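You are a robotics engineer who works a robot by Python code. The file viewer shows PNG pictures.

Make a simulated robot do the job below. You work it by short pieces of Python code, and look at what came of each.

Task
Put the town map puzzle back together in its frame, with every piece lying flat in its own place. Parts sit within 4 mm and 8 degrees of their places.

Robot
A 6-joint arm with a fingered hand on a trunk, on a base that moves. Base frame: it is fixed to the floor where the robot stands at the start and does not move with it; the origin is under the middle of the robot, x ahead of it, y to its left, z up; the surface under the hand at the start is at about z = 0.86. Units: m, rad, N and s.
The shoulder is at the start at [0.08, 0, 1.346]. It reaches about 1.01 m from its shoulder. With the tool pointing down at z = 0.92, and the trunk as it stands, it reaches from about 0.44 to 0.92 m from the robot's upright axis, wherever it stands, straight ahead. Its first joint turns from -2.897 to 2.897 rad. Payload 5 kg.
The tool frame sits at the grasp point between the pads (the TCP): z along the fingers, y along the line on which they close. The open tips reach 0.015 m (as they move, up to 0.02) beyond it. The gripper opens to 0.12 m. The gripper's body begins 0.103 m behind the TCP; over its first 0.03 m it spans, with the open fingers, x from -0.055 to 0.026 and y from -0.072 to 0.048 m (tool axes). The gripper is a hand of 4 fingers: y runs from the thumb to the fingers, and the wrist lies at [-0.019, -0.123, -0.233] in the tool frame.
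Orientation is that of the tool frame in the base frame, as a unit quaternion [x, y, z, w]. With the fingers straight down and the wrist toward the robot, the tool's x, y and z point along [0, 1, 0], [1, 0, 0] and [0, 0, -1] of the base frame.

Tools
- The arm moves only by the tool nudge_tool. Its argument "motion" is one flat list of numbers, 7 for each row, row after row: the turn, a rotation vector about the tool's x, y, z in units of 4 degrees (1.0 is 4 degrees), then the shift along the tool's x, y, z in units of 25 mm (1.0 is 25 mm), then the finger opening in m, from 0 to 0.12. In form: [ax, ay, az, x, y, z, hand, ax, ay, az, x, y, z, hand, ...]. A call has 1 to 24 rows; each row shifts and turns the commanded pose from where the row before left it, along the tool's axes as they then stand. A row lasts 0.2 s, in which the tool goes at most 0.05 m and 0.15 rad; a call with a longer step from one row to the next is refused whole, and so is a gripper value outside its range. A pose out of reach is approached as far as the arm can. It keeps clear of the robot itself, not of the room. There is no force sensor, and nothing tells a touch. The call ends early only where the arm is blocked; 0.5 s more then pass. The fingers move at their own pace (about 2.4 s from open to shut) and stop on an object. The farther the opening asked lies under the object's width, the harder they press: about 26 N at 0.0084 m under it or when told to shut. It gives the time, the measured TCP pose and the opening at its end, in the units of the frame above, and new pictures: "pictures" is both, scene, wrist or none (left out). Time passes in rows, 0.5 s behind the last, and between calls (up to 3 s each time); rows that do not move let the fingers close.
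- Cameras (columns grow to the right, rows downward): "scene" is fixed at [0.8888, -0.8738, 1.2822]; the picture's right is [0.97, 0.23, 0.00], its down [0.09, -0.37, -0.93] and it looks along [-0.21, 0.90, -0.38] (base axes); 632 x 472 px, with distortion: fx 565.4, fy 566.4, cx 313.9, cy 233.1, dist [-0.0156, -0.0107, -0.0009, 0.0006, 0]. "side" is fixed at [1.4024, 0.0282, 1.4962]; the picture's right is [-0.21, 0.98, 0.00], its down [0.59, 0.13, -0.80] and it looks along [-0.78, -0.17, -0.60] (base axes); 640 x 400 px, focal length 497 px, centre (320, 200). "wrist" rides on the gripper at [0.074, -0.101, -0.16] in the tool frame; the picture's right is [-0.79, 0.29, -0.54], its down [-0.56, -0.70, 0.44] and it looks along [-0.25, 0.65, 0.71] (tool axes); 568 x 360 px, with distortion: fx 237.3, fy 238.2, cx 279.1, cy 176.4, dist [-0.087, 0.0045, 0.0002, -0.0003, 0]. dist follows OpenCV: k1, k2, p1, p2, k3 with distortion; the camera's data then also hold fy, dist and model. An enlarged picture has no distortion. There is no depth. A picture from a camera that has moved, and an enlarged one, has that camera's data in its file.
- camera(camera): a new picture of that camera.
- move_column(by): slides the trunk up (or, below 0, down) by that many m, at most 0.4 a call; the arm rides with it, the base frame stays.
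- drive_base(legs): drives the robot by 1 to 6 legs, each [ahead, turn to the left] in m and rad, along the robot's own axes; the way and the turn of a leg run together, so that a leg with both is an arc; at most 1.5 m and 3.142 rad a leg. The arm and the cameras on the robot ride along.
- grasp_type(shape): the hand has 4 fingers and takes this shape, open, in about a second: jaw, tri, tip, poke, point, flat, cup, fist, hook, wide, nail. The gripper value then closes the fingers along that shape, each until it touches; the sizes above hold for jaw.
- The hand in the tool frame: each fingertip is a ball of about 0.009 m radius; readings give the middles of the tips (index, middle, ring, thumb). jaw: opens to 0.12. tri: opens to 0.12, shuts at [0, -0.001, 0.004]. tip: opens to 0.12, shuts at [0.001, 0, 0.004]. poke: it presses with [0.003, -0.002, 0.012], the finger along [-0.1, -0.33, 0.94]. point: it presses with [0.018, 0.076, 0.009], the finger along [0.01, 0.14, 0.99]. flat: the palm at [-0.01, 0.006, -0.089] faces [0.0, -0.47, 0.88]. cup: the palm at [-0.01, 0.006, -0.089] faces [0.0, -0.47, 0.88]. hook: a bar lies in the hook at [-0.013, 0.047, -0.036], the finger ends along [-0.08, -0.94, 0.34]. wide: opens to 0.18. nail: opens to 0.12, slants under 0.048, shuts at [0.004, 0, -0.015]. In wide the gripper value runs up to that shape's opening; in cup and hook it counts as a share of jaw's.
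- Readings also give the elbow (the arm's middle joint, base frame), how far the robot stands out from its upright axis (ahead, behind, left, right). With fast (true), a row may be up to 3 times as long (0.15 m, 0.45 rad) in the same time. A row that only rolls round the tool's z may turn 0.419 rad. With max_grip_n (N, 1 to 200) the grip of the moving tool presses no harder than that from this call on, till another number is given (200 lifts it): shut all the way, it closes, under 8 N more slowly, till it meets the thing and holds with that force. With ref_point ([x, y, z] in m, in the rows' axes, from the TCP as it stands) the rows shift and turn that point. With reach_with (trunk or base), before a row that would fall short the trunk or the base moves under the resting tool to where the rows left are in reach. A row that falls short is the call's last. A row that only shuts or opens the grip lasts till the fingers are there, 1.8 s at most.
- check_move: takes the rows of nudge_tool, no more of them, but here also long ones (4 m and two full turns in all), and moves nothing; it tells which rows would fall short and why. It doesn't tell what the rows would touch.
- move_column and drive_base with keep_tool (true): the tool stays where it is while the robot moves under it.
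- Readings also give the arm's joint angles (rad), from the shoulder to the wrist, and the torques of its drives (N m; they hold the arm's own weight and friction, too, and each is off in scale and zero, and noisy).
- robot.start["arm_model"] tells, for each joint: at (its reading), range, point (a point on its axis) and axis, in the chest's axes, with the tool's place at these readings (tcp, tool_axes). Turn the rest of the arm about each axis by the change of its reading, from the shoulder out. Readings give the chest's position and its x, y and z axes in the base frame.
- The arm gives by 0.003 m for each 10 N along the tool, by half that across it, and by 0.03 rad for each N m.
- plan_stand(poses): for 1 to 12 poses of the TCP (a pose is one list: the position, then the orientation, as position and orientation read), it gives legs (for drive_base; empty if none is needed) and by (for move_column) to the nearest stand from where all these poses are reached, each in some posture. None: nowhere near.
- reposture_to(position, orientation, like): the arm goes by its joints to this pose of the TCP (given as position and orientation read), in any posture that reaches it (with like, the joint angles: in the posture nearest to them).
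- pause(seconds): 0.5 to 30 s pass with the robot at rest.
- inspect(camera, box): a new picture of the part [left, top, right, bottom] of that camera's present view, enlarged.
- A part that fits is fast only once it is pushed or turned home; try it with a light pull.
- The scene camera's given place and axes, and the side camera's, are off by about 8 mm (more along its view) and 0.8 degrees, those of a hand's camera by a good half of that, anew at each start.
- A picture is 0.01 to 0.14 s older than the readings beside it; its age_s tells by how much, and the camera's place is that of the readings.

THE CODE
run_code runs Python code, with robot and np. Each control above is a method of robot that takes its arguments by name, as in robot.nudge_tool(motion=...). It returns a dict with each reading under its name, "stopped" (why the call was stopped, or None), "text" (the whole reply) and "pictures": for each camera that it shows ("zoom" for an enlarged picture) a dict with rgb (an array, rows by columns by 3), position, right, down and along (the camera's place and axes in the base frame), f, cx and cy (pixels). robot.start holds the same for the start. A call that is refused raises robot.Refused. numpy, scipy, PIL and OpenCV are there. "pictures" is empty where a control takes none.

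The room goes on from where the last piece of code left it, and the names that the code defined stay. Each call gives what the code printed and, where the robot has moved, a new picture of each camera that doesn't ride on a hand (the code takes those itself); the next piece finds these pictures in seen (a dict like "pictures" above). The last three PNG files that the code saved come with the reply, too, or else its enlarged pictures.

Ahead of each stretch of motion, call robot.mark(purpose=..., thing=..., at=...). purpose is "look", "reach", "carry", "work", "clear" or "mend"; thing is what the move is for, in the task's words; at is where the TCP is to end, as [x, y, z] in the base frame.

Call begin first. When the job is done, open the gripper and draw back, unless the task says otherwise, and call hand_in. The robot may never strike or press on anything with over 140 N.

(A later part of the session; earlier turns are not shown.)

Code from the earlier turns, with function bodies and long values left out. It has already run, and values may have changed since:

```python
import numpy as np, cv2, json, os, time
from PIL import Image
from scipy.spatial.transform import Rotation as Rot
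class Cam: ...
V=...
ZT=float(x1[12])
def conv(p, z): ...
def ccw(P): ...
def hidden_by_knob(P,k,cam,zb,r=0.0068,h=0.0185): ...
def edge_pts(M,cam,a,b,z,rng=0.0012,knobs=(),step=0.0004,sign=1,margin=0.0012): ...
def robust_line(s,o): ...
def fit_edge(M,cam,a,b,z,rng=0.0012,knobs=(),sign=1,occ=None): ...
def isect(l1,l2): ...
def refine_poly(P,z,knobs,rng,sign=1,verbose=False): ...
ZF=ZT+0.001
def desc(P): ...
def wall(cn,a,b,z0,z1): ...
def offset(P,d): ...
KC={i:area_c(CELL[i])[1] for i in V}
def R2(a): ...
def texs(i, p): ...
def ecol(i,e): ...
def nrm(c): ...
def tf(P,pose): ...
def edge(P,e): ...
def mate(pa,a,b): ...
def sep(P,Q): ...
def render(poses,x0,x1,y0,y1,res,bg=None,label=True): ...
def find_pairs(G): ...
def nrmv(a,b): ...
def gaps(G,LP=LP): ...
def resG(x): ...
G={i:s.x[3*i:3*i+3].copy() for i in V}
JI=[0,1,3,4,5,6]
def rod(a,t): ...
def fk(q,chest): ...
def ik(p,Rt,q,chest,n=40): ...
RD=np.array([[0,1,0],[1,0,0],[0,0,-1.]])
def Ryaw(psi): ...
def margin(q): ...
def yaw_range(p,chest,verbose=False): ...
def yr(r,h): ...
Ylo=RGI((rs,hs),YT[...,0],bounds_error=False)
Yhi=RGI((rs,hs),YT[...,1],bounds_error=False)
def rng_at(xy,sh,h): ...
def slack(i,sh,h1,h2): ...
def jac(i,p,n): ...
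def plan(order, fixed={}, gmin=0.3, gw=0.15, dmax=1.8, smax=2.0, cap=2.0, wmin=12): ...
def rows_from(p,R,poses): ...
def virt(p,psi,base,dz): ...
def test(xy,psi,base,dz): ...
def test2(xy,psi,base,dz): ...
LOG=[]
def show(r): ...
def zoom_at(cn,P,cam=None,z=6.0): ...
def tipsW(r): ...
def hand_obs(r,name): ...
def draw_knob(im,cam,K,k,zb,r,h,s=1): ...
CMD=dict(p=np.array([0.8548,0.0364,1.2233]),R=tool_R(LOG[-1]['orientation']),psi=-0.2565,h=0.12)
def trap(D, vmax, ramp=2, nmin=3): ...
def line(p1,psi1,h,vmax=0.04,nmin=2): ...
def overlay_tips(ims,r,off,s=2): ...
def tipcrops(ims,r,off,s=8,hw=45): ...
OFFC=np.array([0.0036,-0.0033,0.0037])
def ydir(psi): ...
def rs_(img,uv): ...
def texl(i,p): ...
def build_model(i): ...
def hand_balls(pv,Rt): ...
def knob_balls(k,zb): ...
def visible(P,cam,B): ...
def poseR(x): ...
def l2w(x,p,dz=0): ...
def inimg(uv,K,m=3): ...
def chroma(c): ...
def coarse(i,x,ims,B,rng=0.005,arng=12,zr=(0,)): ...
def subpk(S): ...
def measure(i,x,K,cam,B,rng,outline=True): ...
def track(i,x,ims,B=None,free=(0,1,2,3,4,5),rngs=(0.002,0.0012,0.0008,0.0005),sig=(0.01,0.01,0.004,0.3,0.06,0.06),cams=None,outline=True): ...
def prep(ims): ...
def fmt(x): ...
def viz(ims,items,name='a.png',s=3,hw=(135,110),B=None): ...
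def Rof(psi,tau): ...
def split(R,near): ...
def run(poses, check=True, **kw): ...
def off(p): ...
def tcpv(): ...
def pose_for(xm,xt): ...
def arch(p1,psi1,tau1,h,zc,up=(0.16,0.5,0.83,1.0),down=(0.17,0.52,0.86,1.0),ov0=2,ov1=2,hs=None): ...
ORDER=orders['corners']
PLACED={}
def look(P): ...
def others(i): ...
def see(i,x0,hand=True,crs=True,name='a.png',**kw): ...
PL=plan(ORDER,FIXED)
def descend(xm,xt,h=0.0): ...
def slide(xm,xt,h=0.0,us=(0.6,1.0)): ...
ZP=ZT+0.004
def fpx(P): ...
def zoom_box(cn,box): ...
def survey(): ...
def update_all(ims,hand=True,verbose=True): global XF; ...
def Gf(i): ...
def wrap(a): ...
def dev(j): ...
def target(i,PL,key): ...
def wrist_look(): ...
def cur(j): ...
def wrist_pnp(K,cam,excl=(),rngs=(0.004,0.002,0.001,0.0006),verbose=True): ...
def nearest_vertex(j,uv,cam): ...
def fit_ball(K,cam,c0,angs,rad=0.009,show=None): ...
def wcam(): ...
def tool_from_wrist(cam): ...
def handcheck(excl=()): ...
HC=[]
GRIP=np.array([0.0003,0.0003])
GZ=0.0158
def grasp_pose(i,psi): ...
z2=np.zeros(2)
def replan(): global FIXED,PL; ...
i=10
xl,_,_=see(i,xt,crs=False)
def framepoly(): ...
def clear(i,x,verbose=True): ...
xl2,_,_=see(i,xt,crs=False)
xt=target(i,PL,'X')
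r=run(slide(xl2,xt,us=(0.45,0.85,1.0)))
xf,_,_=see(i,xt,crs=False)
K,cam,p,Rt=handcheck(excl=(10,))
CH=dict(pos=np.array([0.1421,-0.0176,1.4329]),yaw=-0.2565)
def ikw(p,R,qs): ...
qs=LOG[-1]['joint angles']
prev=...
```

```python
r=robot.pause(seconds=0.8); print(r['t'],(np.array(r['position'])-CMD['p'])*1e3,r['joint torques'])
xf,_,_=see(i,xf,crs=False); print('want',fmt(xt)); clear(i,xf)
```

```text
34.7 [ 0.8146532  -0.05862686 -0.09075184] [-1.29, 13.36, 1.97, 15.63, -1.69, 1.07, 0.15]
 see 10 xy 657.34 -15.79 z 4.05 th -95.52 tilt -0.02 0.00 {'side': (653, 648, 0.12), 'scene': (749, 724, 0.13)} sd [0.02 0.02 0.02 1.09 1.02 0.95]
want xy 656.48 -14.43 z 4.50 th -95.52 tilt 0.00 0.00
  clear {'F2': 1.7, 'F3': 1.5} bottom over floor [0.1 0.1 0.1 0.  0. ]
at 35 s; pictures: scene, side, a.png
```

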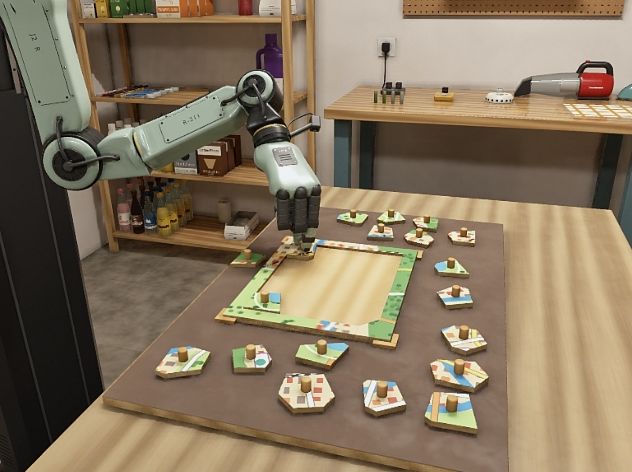

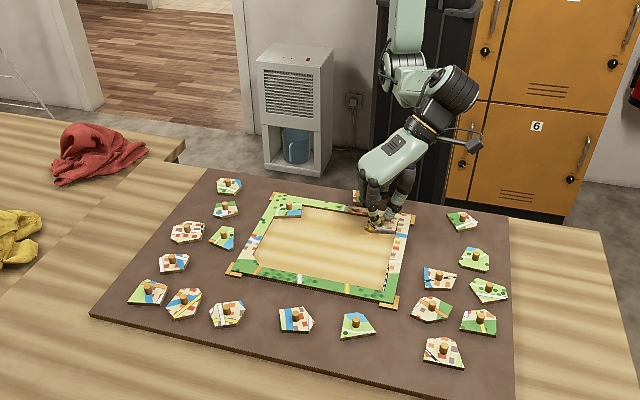

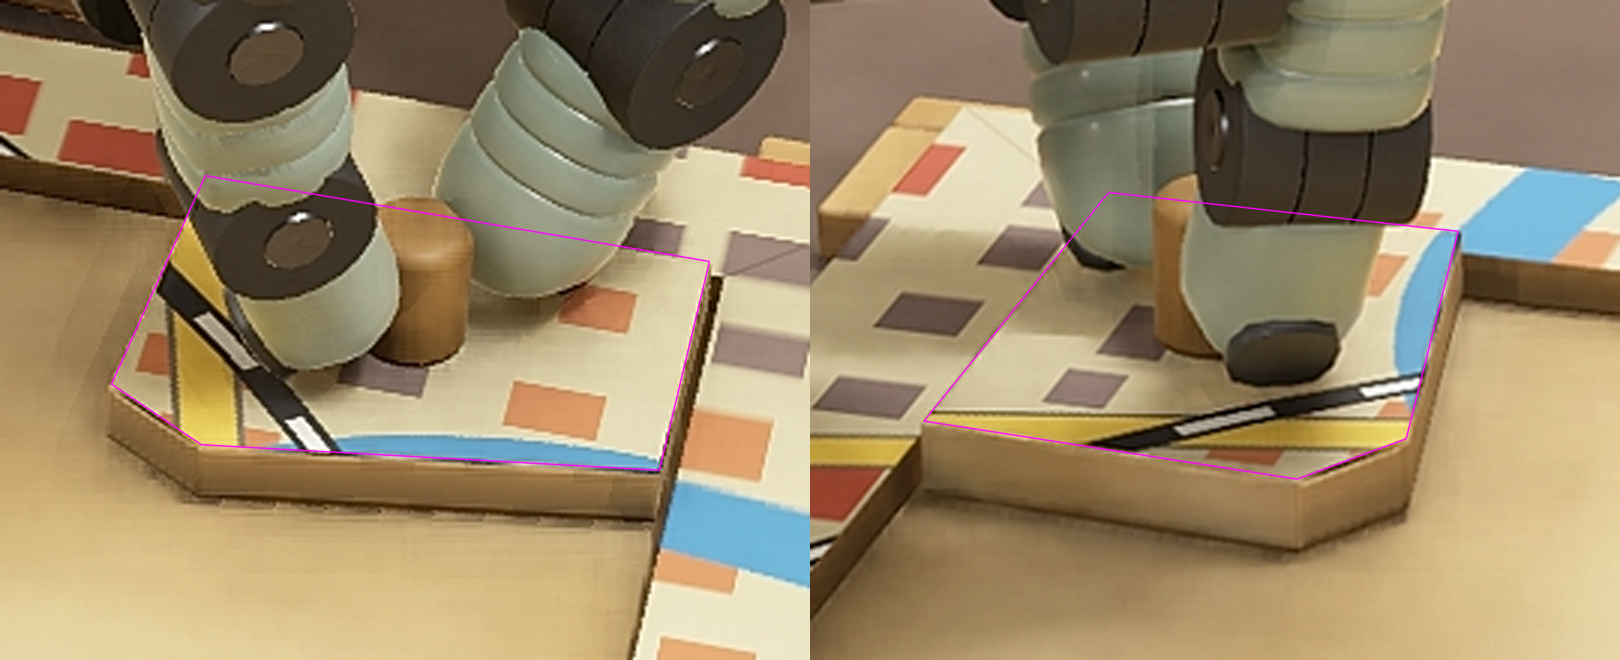

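```python
xt=target(i,PL,'X'); xt[2]=ZP+0.0006; xt[:2]+=[-0.0006,0.0006]
r=run(slide(xf,xt,us=(0.6,1.0)))
xf,_,_=see(i,xt,crs=False); print('want',fmt(xt)); clear(i,xf)
K,cam,p,Rt=handcheck(excl=(10,))
```

```text
t 35.5 rows 2 err mm [1.1 0.4 1.1] mrad [ 1.  5. -0.] open 0.0068 chest z 1.4329 stopped None
 see 10 xy 656.02 -14.22 z 4.96 th -95.24 tilt 0.09 -0.62 {'side': (654, 653, 0.11), 'scene': (742, 721, 0.12)} sd [0.02 0.02 0.02 1.09 1.05 0.94]
want xy 656.08 -14.03 z 4.60 th -95.52 tilt 0.00 0.00
  clear {'F2': 0.11, 'F3': 0.03} bottom over floor [0.7 1.1 1.2 1.2 0.8]
  pnp 376 357 0.16
  hand off cmd (mm) [ 2.6   1.46 -1.4 ] mrad [0.9 7.5 2. ]
at 36 s; pictures: scene, side, a.png
```

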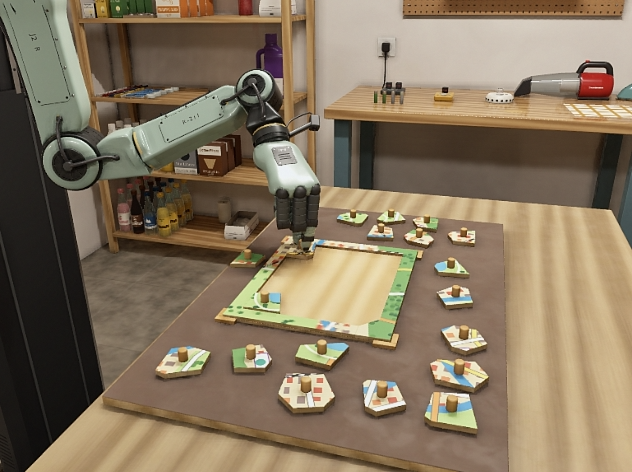

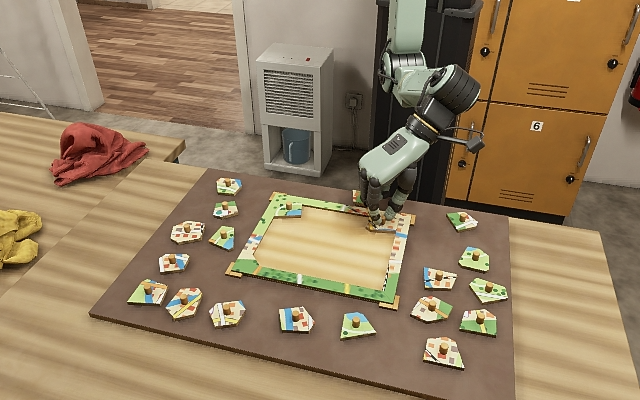

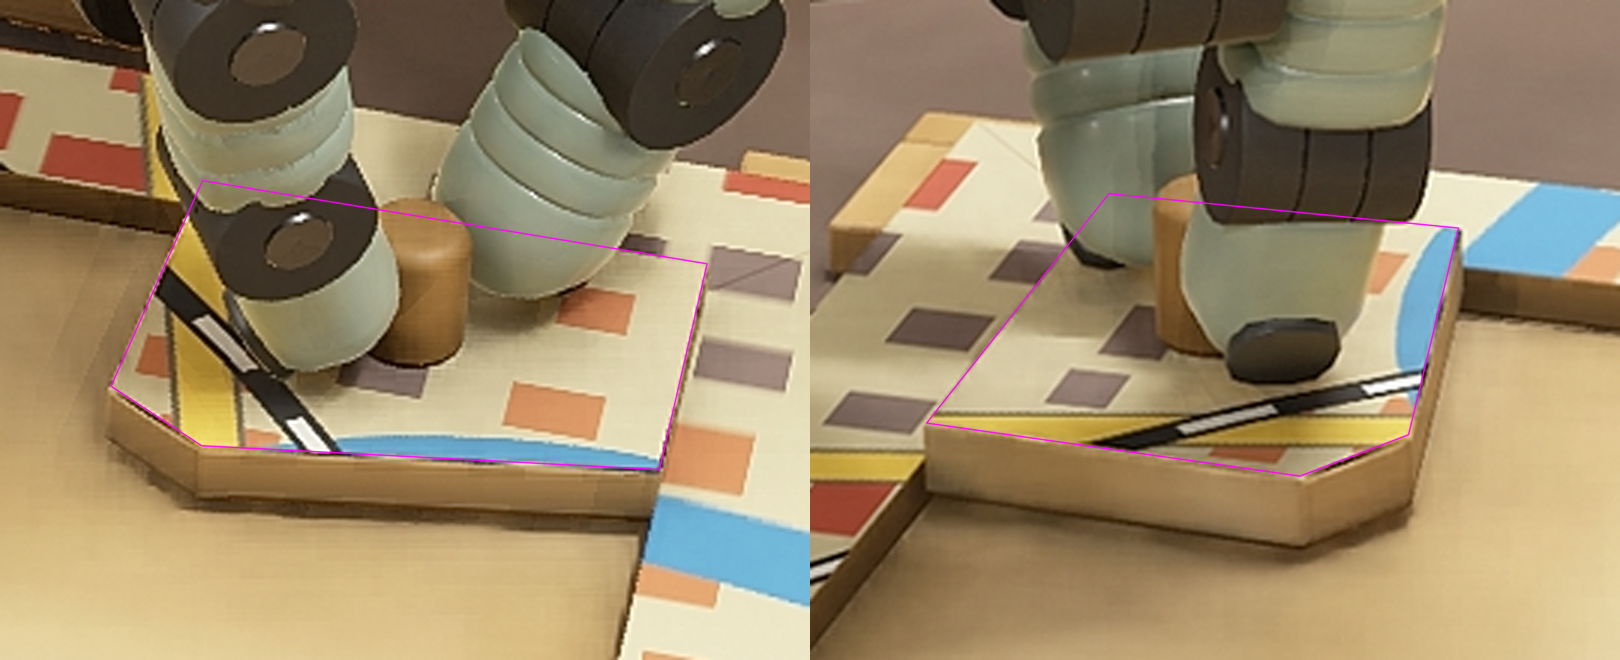

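```python
PLACED[10]=np.r_[xf[:2],ZP,xf[3],0,0]
PK=dict(gmin=0.25,gw=0.15,dmax=2.1,smax=2.5,cap=2.6,wmin=14)
FIXED={j:dev(j) for j in PLACED}
SH=CH['pos'][:2]+0.08*np.array([np.cos(CH['yaw']),np.sin(CH['yaw'])])
def rng2(xy,h):
    d=xy-SH; r=max(np.linalg.norm(d),0.361); az=np.degrees(np.arctan2(d[1],d[0]))
    v=np.array([[Ylo([r,hh])[0],Yhi([r,hh])[0]] for hh in (h,h-0.02)]); return az+v[:,0].max(),az+v[:,1].min()
YR={}
for j in V:
    a=rng2(KC[j],0.537); b=rng2(G[j][:2],0.535); D=np.degrees(G[j][2]); lo=max(a[0],b[0]-D); hi=min(a[1],b[1]-D)
    if j==19: lo=40
    if j==11: lo=hi=-65
    if j==9: lo=hi=-80
    m=min(12,max(0,(hi-lo)/2)); YR[j]=(lo+m,hi-m,D)
print({j:np.round(v).tolist() for j,v in YR.items()})
def yawcost(o,psi):
    c=0
    for j in o:
        p=np.clip(psi,min(YR[j][:2]),max(YR[j][:2])); c+=max(0,abs(p-psi)-50); psi=p+YR[j][2]
    return c
rg=np.random.default_rng(0)
def cost(o):
    r=plan([17,10]+o,FIXED,**PK); return (1e9,None) if r is None else (r['f']+0.004*yawcost(o,-56),r)
o=[j for j in ORDER if j not in PLACED]; c,r_=cost(o); best=(c,o,r_); t=time.time(); print(c,r_['cmin'])
while time.time()-t<100:
    T_=0.5*(1-(time.time()-t)/100)+0.02; o2=o.copy(); a,b=rg.choice(len(o),2,replace=False); o2.insert(b,o2.pop(a))
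    c2,r2=cost(o2)
    if c2<c or rg.random()<np.exp((c-c2)/T_):
        o,c=o2,c2
        if c<best[0]: best=(c,o,r2)
print(best[0],best[1],best[2]['c'][best[1]].round(1),yawcost(best[1],-56))
print(best[2]['X'][best[1]].round(1).tolist())
```

```text
{0: [24.0, 31.0, -96.0], 1: [-107.0, -59.0, 152.0], 2: [-57.0, 48.0, -15.0], 3: [-112.0, -35.0, 87.0], 4: [-93.0, 5.0, 68.0], 5: [-2.0, -3.0, -102.0], 6: [-64.0, 2.0, 5.0], 7: [-67.0, 7.0, 70.0], 8: [33.0, 42.0, -120.0], 9: [-80.0, -80.0, 153.0], 10: [40.0, 47.0, -96.0], 11: [-65.0, -65.0, 179.0], 12: [-27.0, 87.0, -73.0], 13: [-64.0, 78.0, -2.0], 14: [28.0, 111.0, -88.0], 15: [-73.0, -26.0, 80.0], 16: [-52.0, 58.0, -0.0], 17: [-51.0, 62.0, -16.0], 18: [-35.0, 27.0, 62.0], 19: [52.0, 52.0, -86.0]}
-60.41804347613196 1.728832201360466
-65.43989712319144 [9, 19, 11, 13, 12, 15, 5, 3, 16, 8, 18, 14, 1, 2, 6, 4, 0, 7] [2.6 2.5 2.1 2.6 2.1 1.9 2.  1.9 2.  2.4 2.  1.9 1.9 1.9 1.9 2.3 2.  1.9] 9.698187891713133
[[-0.5, 1.0, 0.0], [0.3, -0.3, 0.0], [-0.5, 0.9, -0.0], [0.5, -0.6, 0.0], [0.2, -0.6, -0.0], [-0.5, 0.2, -0.0], [1.0, -0.6, -0.0], [-0.0, -0.0, -0.0], [-1.5, -0.3, -0.0], [-2.0, -0.2, -0.0], [0.3, -1.4, -0.0], [-1.4, 0.4, -0.0], [0.5, -0.4, 0.0], [0.9, 0.5, -0.0], [-0.3, 1.4, -0.0], [0.8, -1.1, -0.0], [-1.4, -0.0, 0.0], [-0.4, -0.4, 0.0]]
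at 36 s; pictures: none, as the robot has not moved
```

```python
ORDER=[17,10]+best[1]
_run=run
def run(poses,**kw):
    c0=dict(CMD); r=_run(poses,**kw); r['rows']=poses; r['c0']=c0; r['chest']=CH['pos'].copy(); return r
def replan():
    global PL,FIXED
    FIXED={j:dev(j) for j in PLACED}; PL=plan(ORDER,FIXED,**PK)
    todo=[j for j in ORDER if j not in PLACED]
    print('plan clear',dict(zip(todo,PL['c'][todo].round(1).tolist())))
NAME={0:'piece with bent white road and river',1:'piece with the playground',2:'piece with houses and white road',3:'pond piece with orange road end',4:'piece with the road fork',5:'piece with river and orange road',6:'piece with river and yellow road',7:'piece with the crossroads',8:'piece with river and houses',9:'pond piece with park path',10:'corner piece with railway and yellow road',11:'piece with railway and houses',12:'cut corner piece with orange road',13:'piece with yellow road and wood',14:'piece with railway bridge',15:'park piece with white road',16:'park piece with pond tip',17:'pond corner piece',18:'wood piece with white road',19:'green corner piece'}
def mk(purpose,i,p): robot.mark(purpose=purpose,thing='puzzle '+NAME[i],at=[round(float(v),4) for v in p])
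def release(i,dz=0.0,h=0.019):
    p=CMD['p']+[0,0,dz]; a,ta=CMD['psi'],CMD['tau']; mk('clear',i,p+[0,0,0.024])
    rows=([(p,a,ta,0.0)] if abs(dz)>0.0002 else [])+[(p,a,ta,h)]+[(p+[0,0,d],a,ta,h) for d in (0.004,0.014,0.024)]
    return run(rows)
def reach_rows(i,psi,dzt=0.0):
    pg=grasp_pose(i,psi)+[0,0,dzt]; zc=max(CMD['p'][2]+0.008,pg[2]+0.034)
    return arch(pg,psi,np.zeros(2),0.024,zc,up=(0.6,1.0),ov0=2,down=(0.14,0.46,0.78,0.95,1.0),ov1=1),pg
def reach(i,psi):
    rows,pg=reach_rows(i,psi); mk('reach',i,pg)
    r=run(rows+[(pg,psi,np.zeros(2),0.0)]); print('  tips',r['fingertips'][0],r['fingertips'][3])
    xg,info,sd=see(i,cur(i)); print('  shifted',((xg[:2]-KC[i])*1e3).round(2))
    K,cam,p,Rt=handcheck(excl=(i,)); r['hc']=(p,Rt); r['x']=xg
    print('  knob in tool',(Rt.T@(xg[:3]-p)*1e3).round(2))
    return xg,K
release(10,-0.0006)
x_,_,_=see(10,PLACED[10],crs=False,name=None); PLACED[10]=np.r_[x_[:2],ZP,x_[3],0,0]; clear(10,PLACED[10])
i=9; xg,K=reach(i,np.radians(-78)); Image.fromarray(K['rgb']).save('b.png')
```

```text
t 37.7 rows 5 err mm [0.5 1.7 1.2] mrad [ 1.  5. -0.] open 0.0215 chest z 1.4329 stopped None
 see 10 xy 656.08 -14.21 z 4.07 th -95.23 tilt -0.08 -0.08 {'side': (932, 927, 0.1), 'scene': (898, 868, 0.14)} sd [0.02 0.01 0.02 0.77 0.75 0.84]
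  clear {'F2': 0.1, 'F3': 0.0} bottom over floor [0. 0. 0. 0. 0.]
  t 41.6 rows 14 err mm [-1.5 -0.5 -0.6] mrad [ 4. -2.  3.] open 0.014 chest z 1.4329 stopped None
  tips [0.0022, 0.0196, 0.0057] [0.0001, -0.0139, 0.0035]
 see 9 xy 906.73 -26.15 z -0.01 th 0.73 tilt -0.03 0.05 {'side': (369, 362, 0.09), 'scene': (255, 246, 0.13)} sd [0.02 0.03 0.02 1.18 1.58 1.16]
  shifted [ 0.49 -0.55]
  pnp 476 482 0.12
  hand off cmd (mm) [ 2.21  1.16 -1.46] mrad [1.9 4.3 5.2]
  knob in tool [-1.7   1.64 14.35]
at 42 s; pictures: scene, side, a.png, b.png
```

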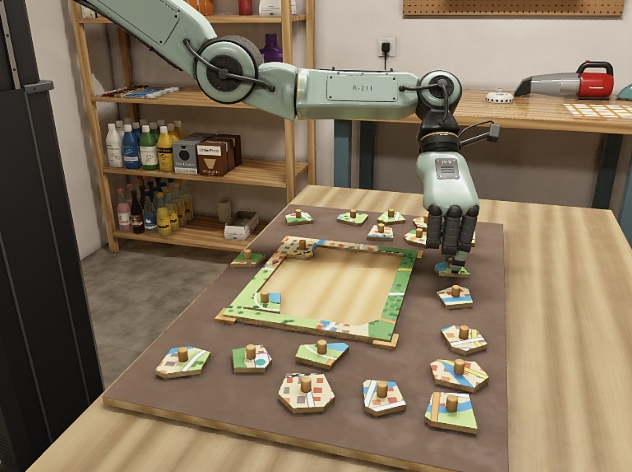

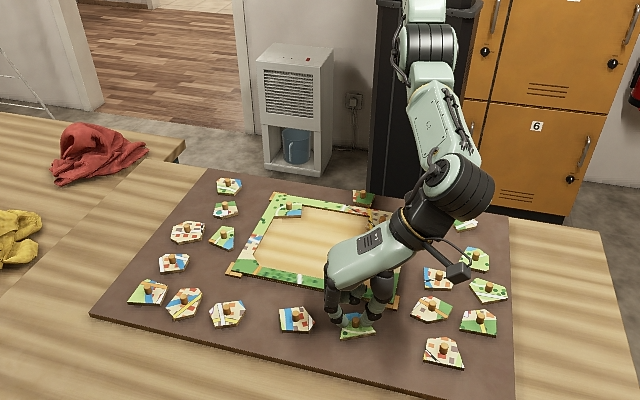

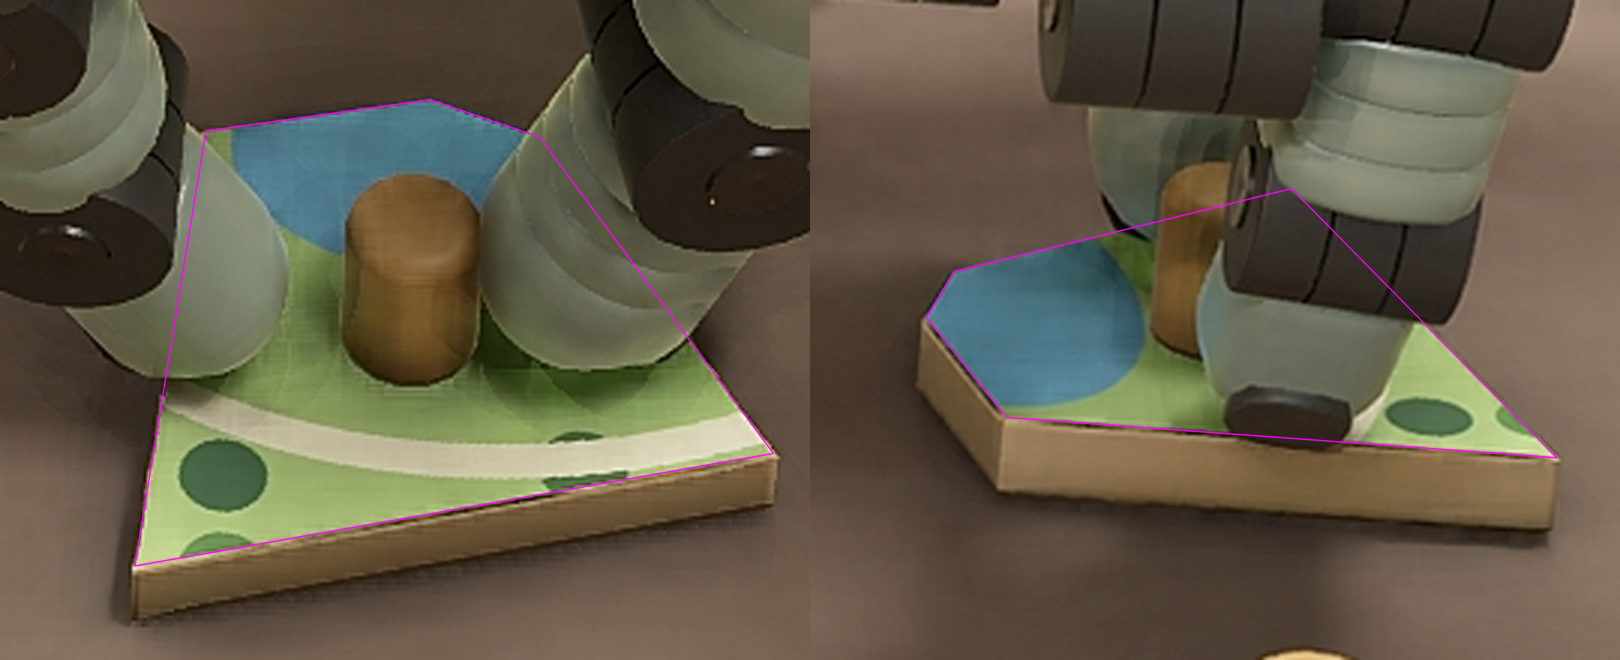

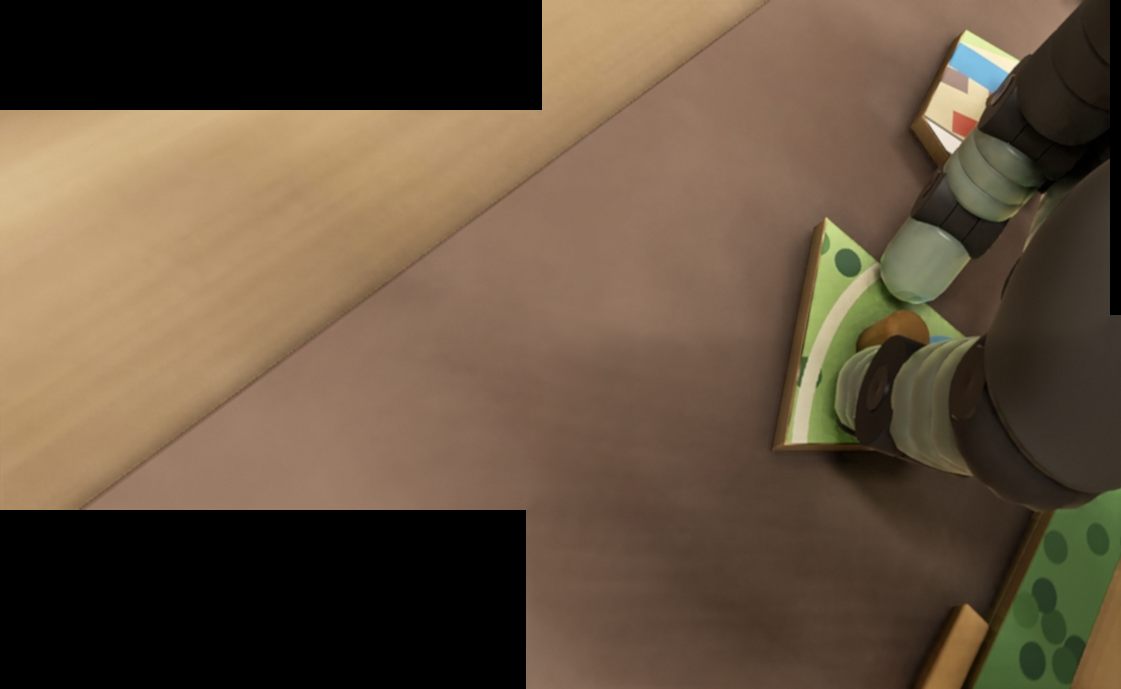

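```python
HELD={}
def cur(j): return HELD[j] if j in HELD else (PLACED[j] if j in PLACED else np.r_[KC[j],ZT,0,0,0])
def feats(p,psi):
    c,s=np.cos(psi),np.sin(psi); d=(p[:2]-[0.75,-0.1])/0.2
    return np.array([[1,0,0,c,-s,d[0],d[1],0,0,0,0,0,0,0],[0,1,0,s,c,0,0,d[0],d[1],0,0,0,0,0],[0,0,1,0,0,0,0,0,0,d[0],d[1],c-0.5,s,0]])
EW=np.zeros(14); HCW=[]   # (cmd p, psi, actual-(cmd-OFFC), weight)
def fit_err():
    global EW
    A_=np.vstack([feats(p,a)*w for p,a,e,w in HCW]); b=np.concatenate([e*w for p,a,e,w in HCW])*1e3/0.6; A_=A_/0.6
    pr=np.diag(1/np.array([3,3,3,2,2,.7,.7,.7,.7,.5,.5,.5,.5,1]))
    EW=np.linalg.lstsq(np.vstack([A_,pr]),np.r_[b,np.zeros(14)],rcond=None)[0]*1e-3
def off(p,psi=None): return OFFC-feats(p,CMD['psi'] if psi is None else psi)@EW
def pose_for(xm,xt):
    dR=poseR(xt)@poseR(xm).T; pv=xt[:3]+dR@(tcpv()-xm[:3]); psi,tau=split(dR@CMD['R'],CMD['psi']+xt[3]-xm[3])
    return pv+off(pv+OFFC,psi),psi,tau
def grasp_pose(i,psi):
    pv=np.r_[cur(i)[:2],ZT+GZ]-Ryaw(psi)@np.r_[GRIP,0]; return pv+off(pv+OFFC,psi)
for k,(c,p,Rt) in enumerate(HC): HCW.append((c['p'],c['psi'],p-(c['p']-OFFC),1.0 if k in(0,1,len(HC)-1) else 0.4))
fit_err(); print((EW*1e3).round(2))
def handcheck(i=None,x=None,w=1.0):
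    if i is not None: HELD[i]=x
    K=wrist_look(); cam=wrist_pnp(K,wcam(),(),rngs=(0.003,0.0015,0.001,0.0006),verbose=False); p,Rt=tool_from_wrist(cam); HELD.clear()
    print('  hand off model (mm)',((p-tcpv())*1e3).round(2),'raw',((p-CMD['p']+OFFC)*1e3).round(2),'mrad',(Rot.from_matrix(Rt@CMD['R'].T).as_rotvec()*1e3).round(1),end=' ')
    if i is not None: print('in tool',(Rt.T@(x[:3]-p)*1e3).round(2),np.degrees(Rot.from_matrix(RD@Rt.T@poseR(x)).as_euler('zyx')).round(2))
    HC.append((dict(CMD),p,Rt)); LOG[-1]['hc']=(p,Rt); LOG[-1]['x']=x
    if w>0 and np.linalg.norm(p-tcpv())<0.005: HCW.append((CMD['p'].copy(),CMD['psi'],p-(CMD['p']-OFFC),w))
    return K
GZ=0.0166; GRIP=np.array([0.0004,0.0])
KC[9]=KC[9]  # start pose stays; the piece shifted by half a millimetre
HELD[9]=xg; psi=CMD['psi']; pg=grasp_pose(9,psi); HELD.clear(); print((pg-CMD['p'])*1e3)
mk('mend',9,pg); p0=CMD['p']
r=run([(p0,psi,z2,0.022),(pg,psi,z2,0.022),(pg,psi,z2,0.0)]); print(r['fingertips'])
xg,_,_=see(9,xg); K=handcheck(9,xg,0.5); Image.fromarray(K['rgb']).save('b.png')
```

```text
[ 1.2  -0.18 -1.54 -1.52  1.49 -0.15  0.01 -0.42 -0.05  0.04 -0.02 -0.02  0.    0.  ]
[-1.77132488 -2.13809945  2.31519648]
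  t 44.3 rows 3 err mm [ 0.9 -1.7 -1. ] mrad [4. 0. 3.] open 0.0055 chest z 1.4329 stopped None
[[0.0019, 0.0144, 0.0043], [-0.0106, -0.004, -0.0621], [-0.0329, -0.008, -0.071], [0.0, -0.0118, 0.0039]]
 see 9 xy 906.81 -29.59 z 0.30 th 2.19 tilt 1.07 0.11 {'side': (377, 374, 0.09), 'scene': (364, 351, 0.09)} sd [0.01 0.03 0.02 1.01 1.35 1.04]
  hand off model (mm) [ 0.99 -0.33 -0.96] raw [ 3.21  0.94 -2.47] mrad [-0.8  5.7  4.9] in tool [-1.06  2.85 15.35] [79.91  1.04  0.45]
at 44 s; pictures: scene, side, a.png, b.png
```

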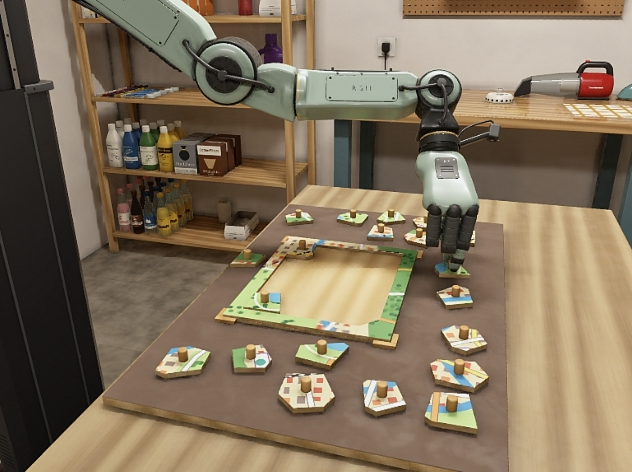

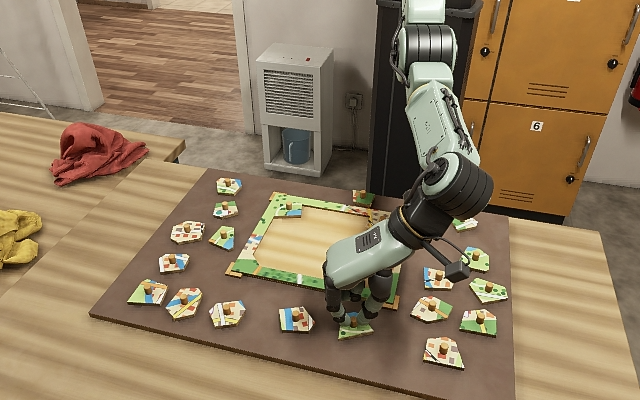

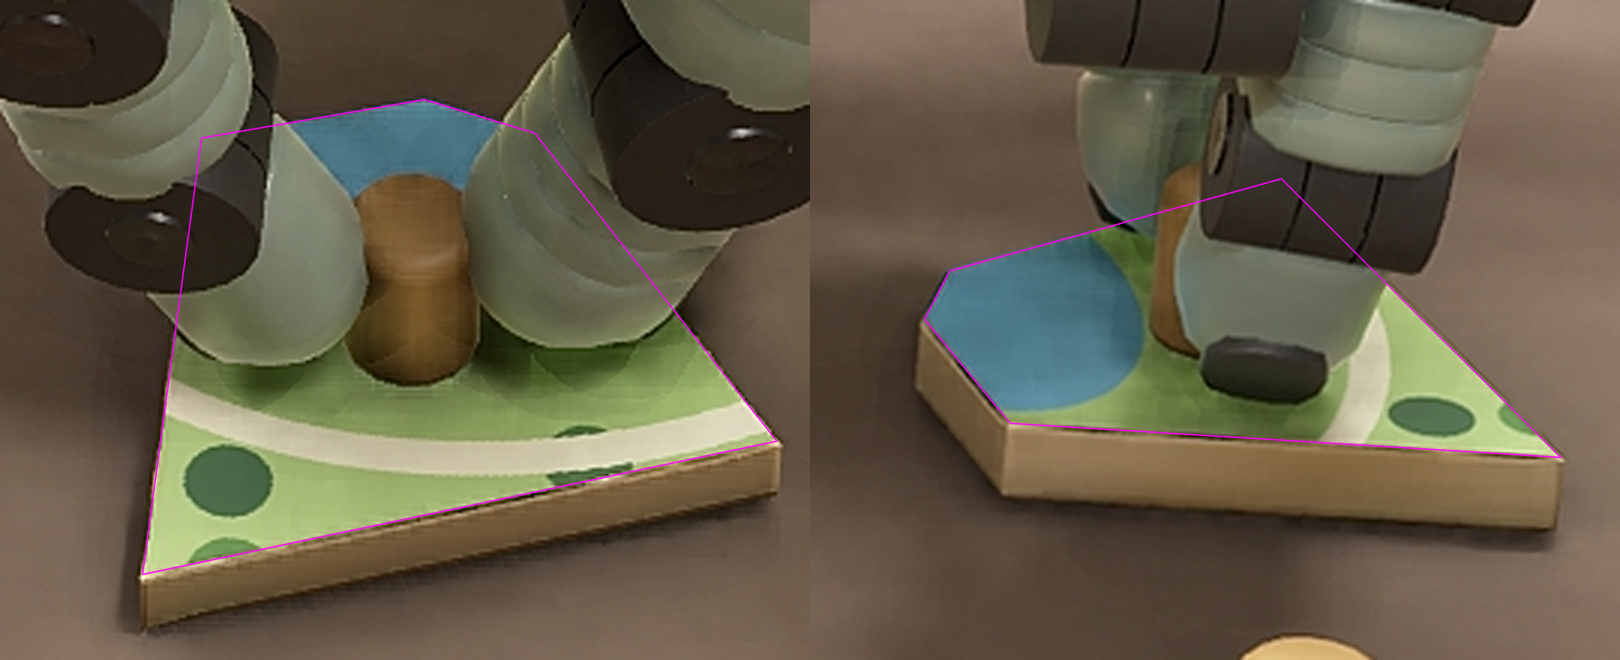

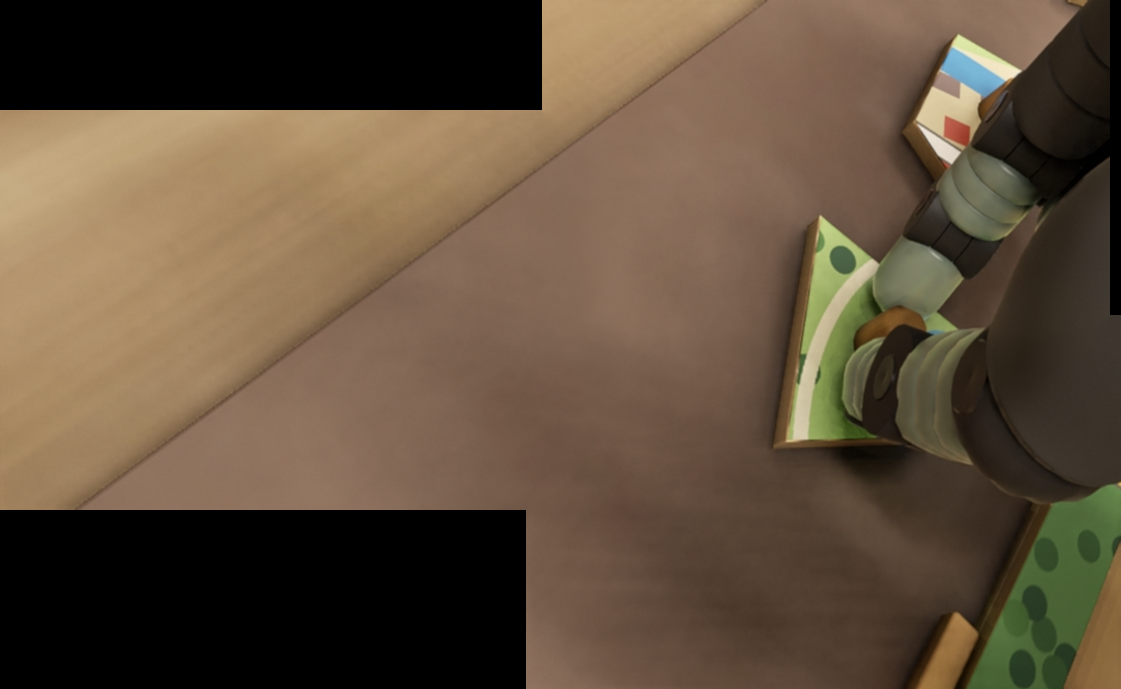

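```python
def column(by):
    r=robot.move_column(by=by); CMD['p']=CMD['p']+[0,0,by]; CH['pos']=CH['pos']+[0,0,by]; r['cmd']=dict(CMD); LOG.append(r)
    print('  column t',r['t'],'err',((np.array(r['position'])-CMD['p'])*1e3).round(1),'chest',r['chest position'],r['stopped']); return r
def hover_z(i):
    nb=[j for j in PLACED if np.linalg.norm(G[j][:2]-G[i][:2])<0.068]
    return (ZP if nb else ZF)+0.007+0.004
DOWN=(0.15,0.47,0.77,0.92,0.98,1.0)
replan()
xt=target(i,PL,'Y'); xt[2]=hover_z(i); xt[3]=xg[3]+(G[i][2]-xg[3])+wrap(xt[3]-G[i][2])
p1,a1,t1=pose_for(xg,xt); mk('carry',i,p1-[0,0,0.01]); print(np.degrees(a1),t1)
column(0.06)
rows=arch(p1,a1,t1,0.0,CMD['p'][2]-0.012,up=(0.3,0.7,1.0),ov0=3,down=DOWN,ov1=2); print(len(rows))
r=run(rows)
xh,_,_=see(i,xt,zr=(-0.002,0,0.002)); print('want',fmt(xt)); clear(i,xh)
K=handcheck(i,xh)
```

```text
plan clear {9: 2.6, 19: 2.5, 11: 2.2, 13: 2.6, 12: 2.1, 15: 1.9, 5: 2.0, 3: 1.9, 16: 2.0, 8: 2.4, 18: 1.9, 14: 1.9, 1: 1.9, 2: 1.9, 6: 1.9, 4: 2.3, 0: 2.0, 7: 1.9}
73.0666530853556 [-0.01858564 -0.00204791]
  column t 45.5 err [ 0.4 -1.  -0.7] chest [0.1424, -0.0185, 1.4934] None
26
  t 48.7 rows 14 err mm [ 1.5 -0.7 -0.3] mrad [-1. -6.  3.] open 0.005 chest z 1.495 stopped None
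  t 51.2 rows 12 err mm [-2.4  0.1  2.1] mrad [2. 2. 0.] open 0.005 chest z 1.495 stopped None
 see 9 xy 649.55 -152.35 z 16.54 th 151.08 tilt -0.08 0.04 {'side': (267, 226, 0.22), 'scene': (232, 199, 0.23)} sd [0.04 0.04 0.03 2.03 1.72 1.56]
want xy 649.42 -152.84 z 15.00 th 153.26 tilt 0.00 0.00
  clear {'F3': 1.77, 17: 2.67} bottom over floor [12.5 12.6 12.6 12.5 12.5]
  hand off model (mm) [-0.39  0.79  0.25] raw [-0.99 -0.2  -1.29] mrad [ 4.  -0.3  5.4] in tool [-0.85  3.22 15.03] [77.7   1.37  0.09]
at 51 s; pictures: scene, side, a.png
```

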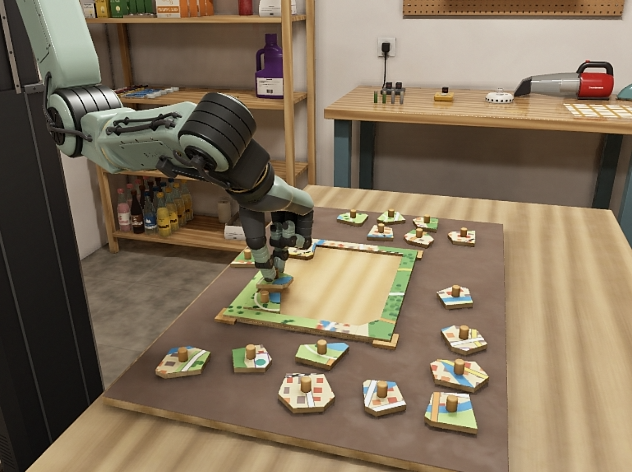

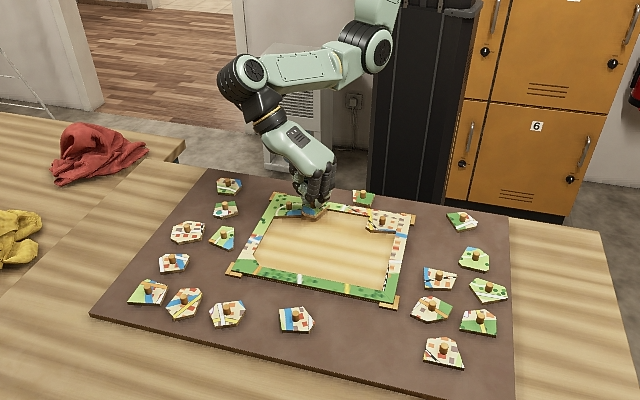

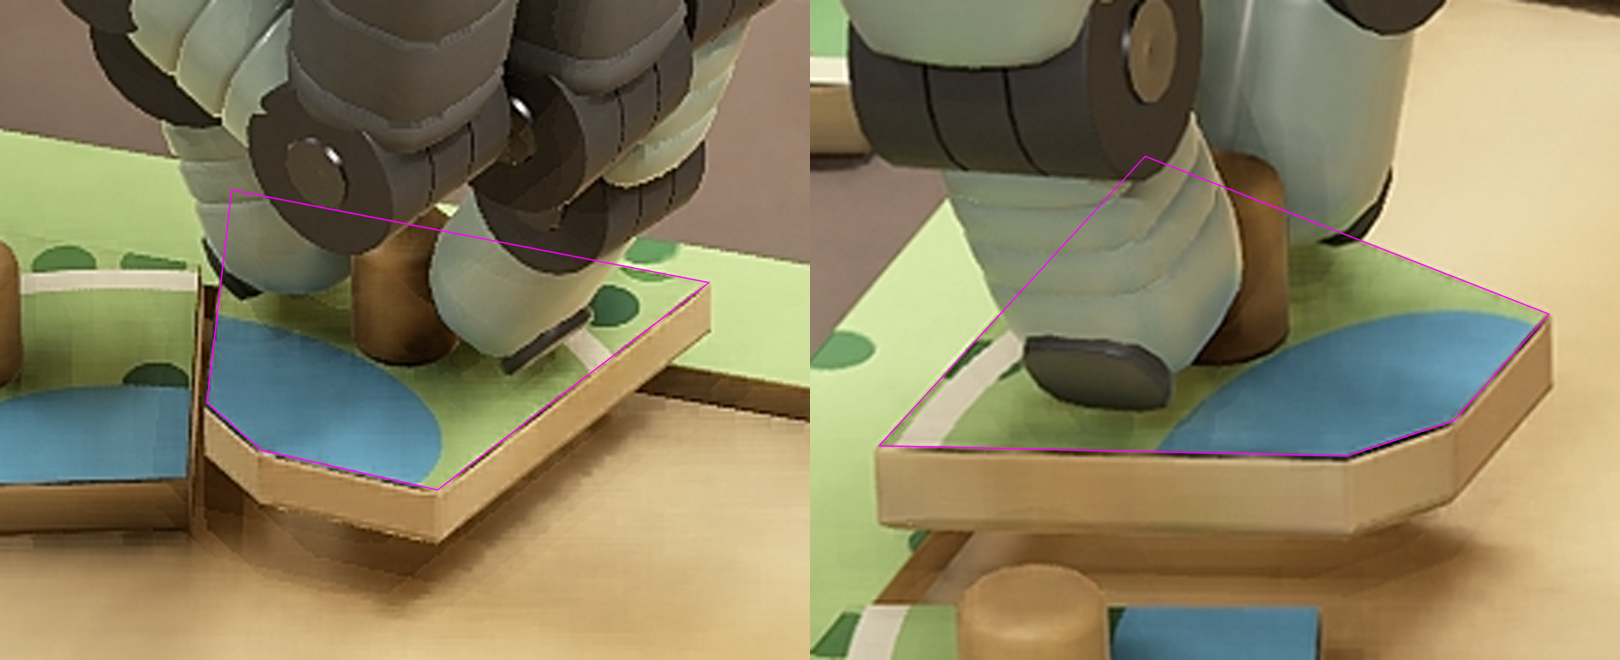

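```python
def near(xt,xm): xt=xt.copy(); xt[3]=xm[3]+wrap(xt[3]-xm[3]); return xt
def descend(xm,xt,h=0.0):
    p1,a1,t1=pose_for(xm,near(xt,xm)); p0,a0,t0=CMD['p'],CMD['psi'],CMD['tau']
    us=(0.5,0.87,1,1,1,1,1); zs=(0.04,0.1,0.2,0.48,0.76,0.94,1.0)
    return [(np.r_[p0[:2]+(p1-p0)[:2]*u,p0[2]+(p1-p0)[2]*w],a0+(a1-a0)*u,t0+(t1-t0)*u,h) for u,w in zip(us,zs)]
def slide(xm,xt,h=0.0,us=(0.5,0.85,1.0)):
    p1,a1,t1=pose_for(xm,near(xt,xm)); p0,a0,t0=CMD['p'],CMD['psi'],CMD['tau']
    return [(p0+(p1-p0)*u,a0+(a1-a0)*u,t0+(t1-t0)*u,h) for u in us]
def err(x,xt): d=x-near(xt,x); print('  ERR xyz',(d[:3]*1e3).round(2),'deg',np.degrees(d[3:]).round(2)); return d
xt=target(i,PL,'Y'); xt[2]=ZP+0.0012
r=run(descend(xh,xt))
xl,_,_=see(i,xt,crs=False); err(xl,xt); clear(i,xl); K=handcheck(i,xl,0)
print('final',fmt(target(i,PL,'X')))
```

```text
t 52.7 rows 7 err mm [-0.5 -1.2 -0.2] mrad [ 1.  5. -5.] open 0.005 chest z 1.495 stopped None
 see 9 xy 649.71 -154.16 z 4.02 th 152.98 tilt -0.06 0.05 {'side': (249, 227, 0.13), 'scene': (236, 221, 0.09)} sd [0.03 0.03 0.03 1.71 1.68 1.43]
  ERR xyz [ 0.29 -1.31 -1.18] deg [-0.27 -0.06  0.05]
  clear {'F3': 2.92, 17: 1.21} bottom over floor [ 0.   0.1  0.   0.  -0. ]
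  hand off model (mm) [ 0.09 -0.23 -0.15] raw [-0.46 -1.28 -1.7 ] mrad [ 1.9 -1.1 -1.6] in tool [-0.67  2.88 15.79] [77.83  1.35  0.2 ]
final xy 646.92 -153.79 z 4.00 th 153.26 tilt 0.00 0.00
at 53 s; pictures: scene, side, a.png
```

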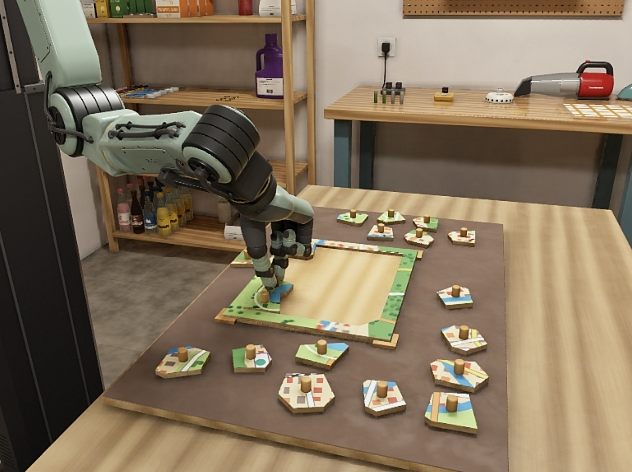

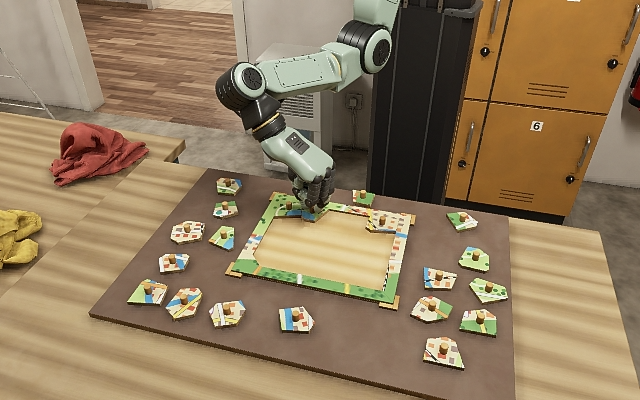

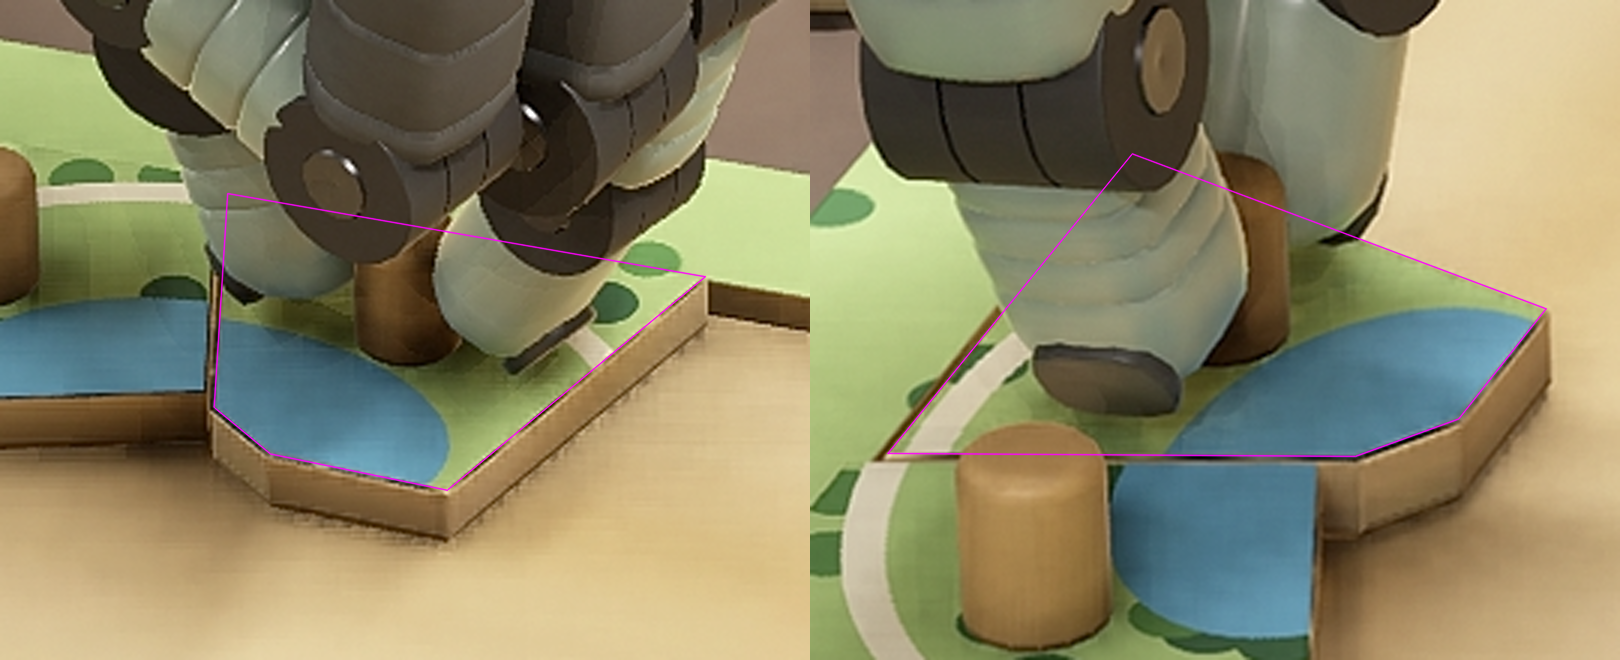

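```python
def ikw(p,R,qs,chest=None):
    Rz=Rot.from_rotvec([0,0,-CH['yaw']]).as_matrix(); chest=CH['pos'] if chest is None else chest
    q,e,pts,sv=ik(Rz@(p-chest),Rz@R,np.array(qs,float),np.zeros(3),60); return q
prev=None
for k,r_ in enumerate(LOG):
    if not isinstance(r_.get('cmd'),dict): continue
    ch=np.array([0.1421,-0.0176,1.4329 if r_['chest position'][2]<1.46 else 1.4929])
    qc=ikw(r_['cmd']['p'],r_['cmd']['R'],r_['joint angles'],ch)
    f=lambda v:' '.join('%6.1f'%a for a in v)
    print('%2d t%5.1f'%(k,r_['t']),'dq',f(np.clip((qc-prev)[JI]*1e3,-999,999)) if prev is not None else ' '*41,'| enc-cmd',f((np.array(r_['joint angles'])-qc)[JI]*1e3),'| tq',f(np.array(r_['joint torques'])[JI]))
    prev=qc
```

```text
5 t 13.3 dq                                           | enc-cmd    0.7    1.1   -2.1    3.3   -5.9   -2.1 | tq   -1.8   13.8   16.5    1.0    1.6    0.1
 6 t 14.5 dq  -17.6  -52.9   11.0  -43.1  111.0   76.5 | enc-cmd    1.3   -1.0    0.9    0.5   -1.9   -4.6 | tq   -0.9   10.9   14.3    0.7    1.4    0.1
 7 t 15.4 dq   19.8   10.8  -14.4   40.8  -22.8  -61.1 | enc-cmd    2.6   -1.8    1.3    3.7   -3.1    0.5 | tq   -2.2   11.8   14.2    1.1    1.1    0.1
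 8 t 16.3 dq    1.6    0.8    3.7    0.5   -4.7    0.5 | enc-cmd    2.0   -2.7   -0.4    3.2    1.6   -0.0 | tq   -1.3   13.1   16.3    1.1    1.6    0.1
 9 t 17.1 dq   11.0    3.0   -3.8   15.6  -10.1  -24.5 | enc-cmd    4.0   -1.7   -0.6    5.6    0.7   -0.5 | tq   -0.4   12.9   16.3    0.9    1.5    0.1
10 t 19.4 dq    0.0   27.1   69.7   -5.4  -87.9   41.0 | enc-cmd   -0.0    0.2   -2.3    3.9   -0.4    0.5 | tq   -0.6   13.3   16.1    1.3    1.5    0.1
12 t 23.7 dq -568.3  712.9 -999.0   27.8  244.2 -233.2 | enc-cmd    1.3    1.3    0.8    2.2   -4.7    3.6 | tq   -1.1   32.5   16.7    1.4    1.3    0.1
13 t 26.5 dq    0.7    1.8  -75.6   12.9   65.7  -36.1 | enc-cmd    2.7   -2.5    2.4    3.2   -2.3    1.7 | tq   -1.0   31.9   15.7    1.1    1.1    0.1
14 t 30.8 dq -326.7 -684.3  999.0 -999.0 -567.6  999.0 | enc-cmd   -2.6   -2.2   -0.4    0.1    1.3   -1.8 | tq   -1.6   14.7   16.0   -1.5    1.1    0.1
15 t 32.0 dq    9.5  -19.0   -1.3   16.9   33.2   -2.5 | enc-cmd   -3.1   -0.2    0.9    0.2   -3.9   -0.3 | tq   -1.1   13.9   15.7   -1.5    1.1    0.1
16 t 33.1 dq  -39.8  -14.9   -9.9  -66.9   17.3   67.8 | enc-cmd   -2.3    2.7    0.8    3.2   -4.2   -0.1 | tq   -0.8   14.1   15.2   -1.6    1.2    0.1
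17 t 33.9 dq  -11.6   -3.6    1.2  -11.6   -2.9    6.7 | enc-cmd    4.4    2.4   -2.4    5.8   -1.3   -3.8 | tq   -1.9   13.0   15.6   -1.7    1.1    0.2
18 t 35.5 dq   -5.6   -1.2    3.0   -1.6   -4.6    3.0 | enc-cmd    3.0    1.5   -0.4    3.4   -1.8   -2.8 | tq   -1.4   13.0   15.4   -1.5    1.0    0.2
19 t 37.7 dq   -0.0   19.2   51.0   -6.9  -54.6  -44.7 | enc-cmd   -0.0    3.3   -2.4    3.3   -3.2   -2.0 | tq   -1.7   14.4   14.5   -1.7    1.0    0.1
20 t 41.6 dq  144.6  798.2 -999.0   38.1  216.1  511.5 | enc-cmd    3.4   -6.0   12.7    7.2    0.7   -7.5 | tq   -0.2   31.1   13.3   -1.9    0.2    0.1
21 t 44.3 dq    2.7  -11.4   29.0    0.3  -12.4  -12.7 | enc-cmd    2.7   -1.5    0.7    4.9    4.1   -2.8 | tq   -1.5   33.8   15.3   -1.8    0.2    0.1
22 t 45.5 dq    0.0    0.0   -0.0    0.0    0.0   -0.0 | enc-cmd    2.7   -3.5    0.8    4.9    6.1   -1.8 | tq   -1.3   34.3   15.5   -1.9    0.2    0.1
23 t 48.7 dq  526.3 -632.7  995.0  999.0  136.8 -999.0 | enc-cmd   -1.5   -0.8   -7.3    0.2   12.3   -8.7 | tq   -1.9   19.3   15.8    1.1    1.3    0.1
24 t 51.2 dq  202.7  104.2 -242.9  256.9 -473.2 -945.4 | enc-cmd   -0.2   -2.0   -2.4    1.3   -1.5   -2.3 | tq   -0.9   20.4   15.0    1.7    0.0    0.1
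25 t 52.7 dq   -2.4    9.7  -47.6   -8.0    7.8  -53.3 | enc-cmd    2.1   -0.7   -3.7   -0.7    1.8    1.0 | tq   -1.8   20.8   14.7    1.5   -0.2    0.1
at 53 s; pictures: none, as the robot has not moved
```

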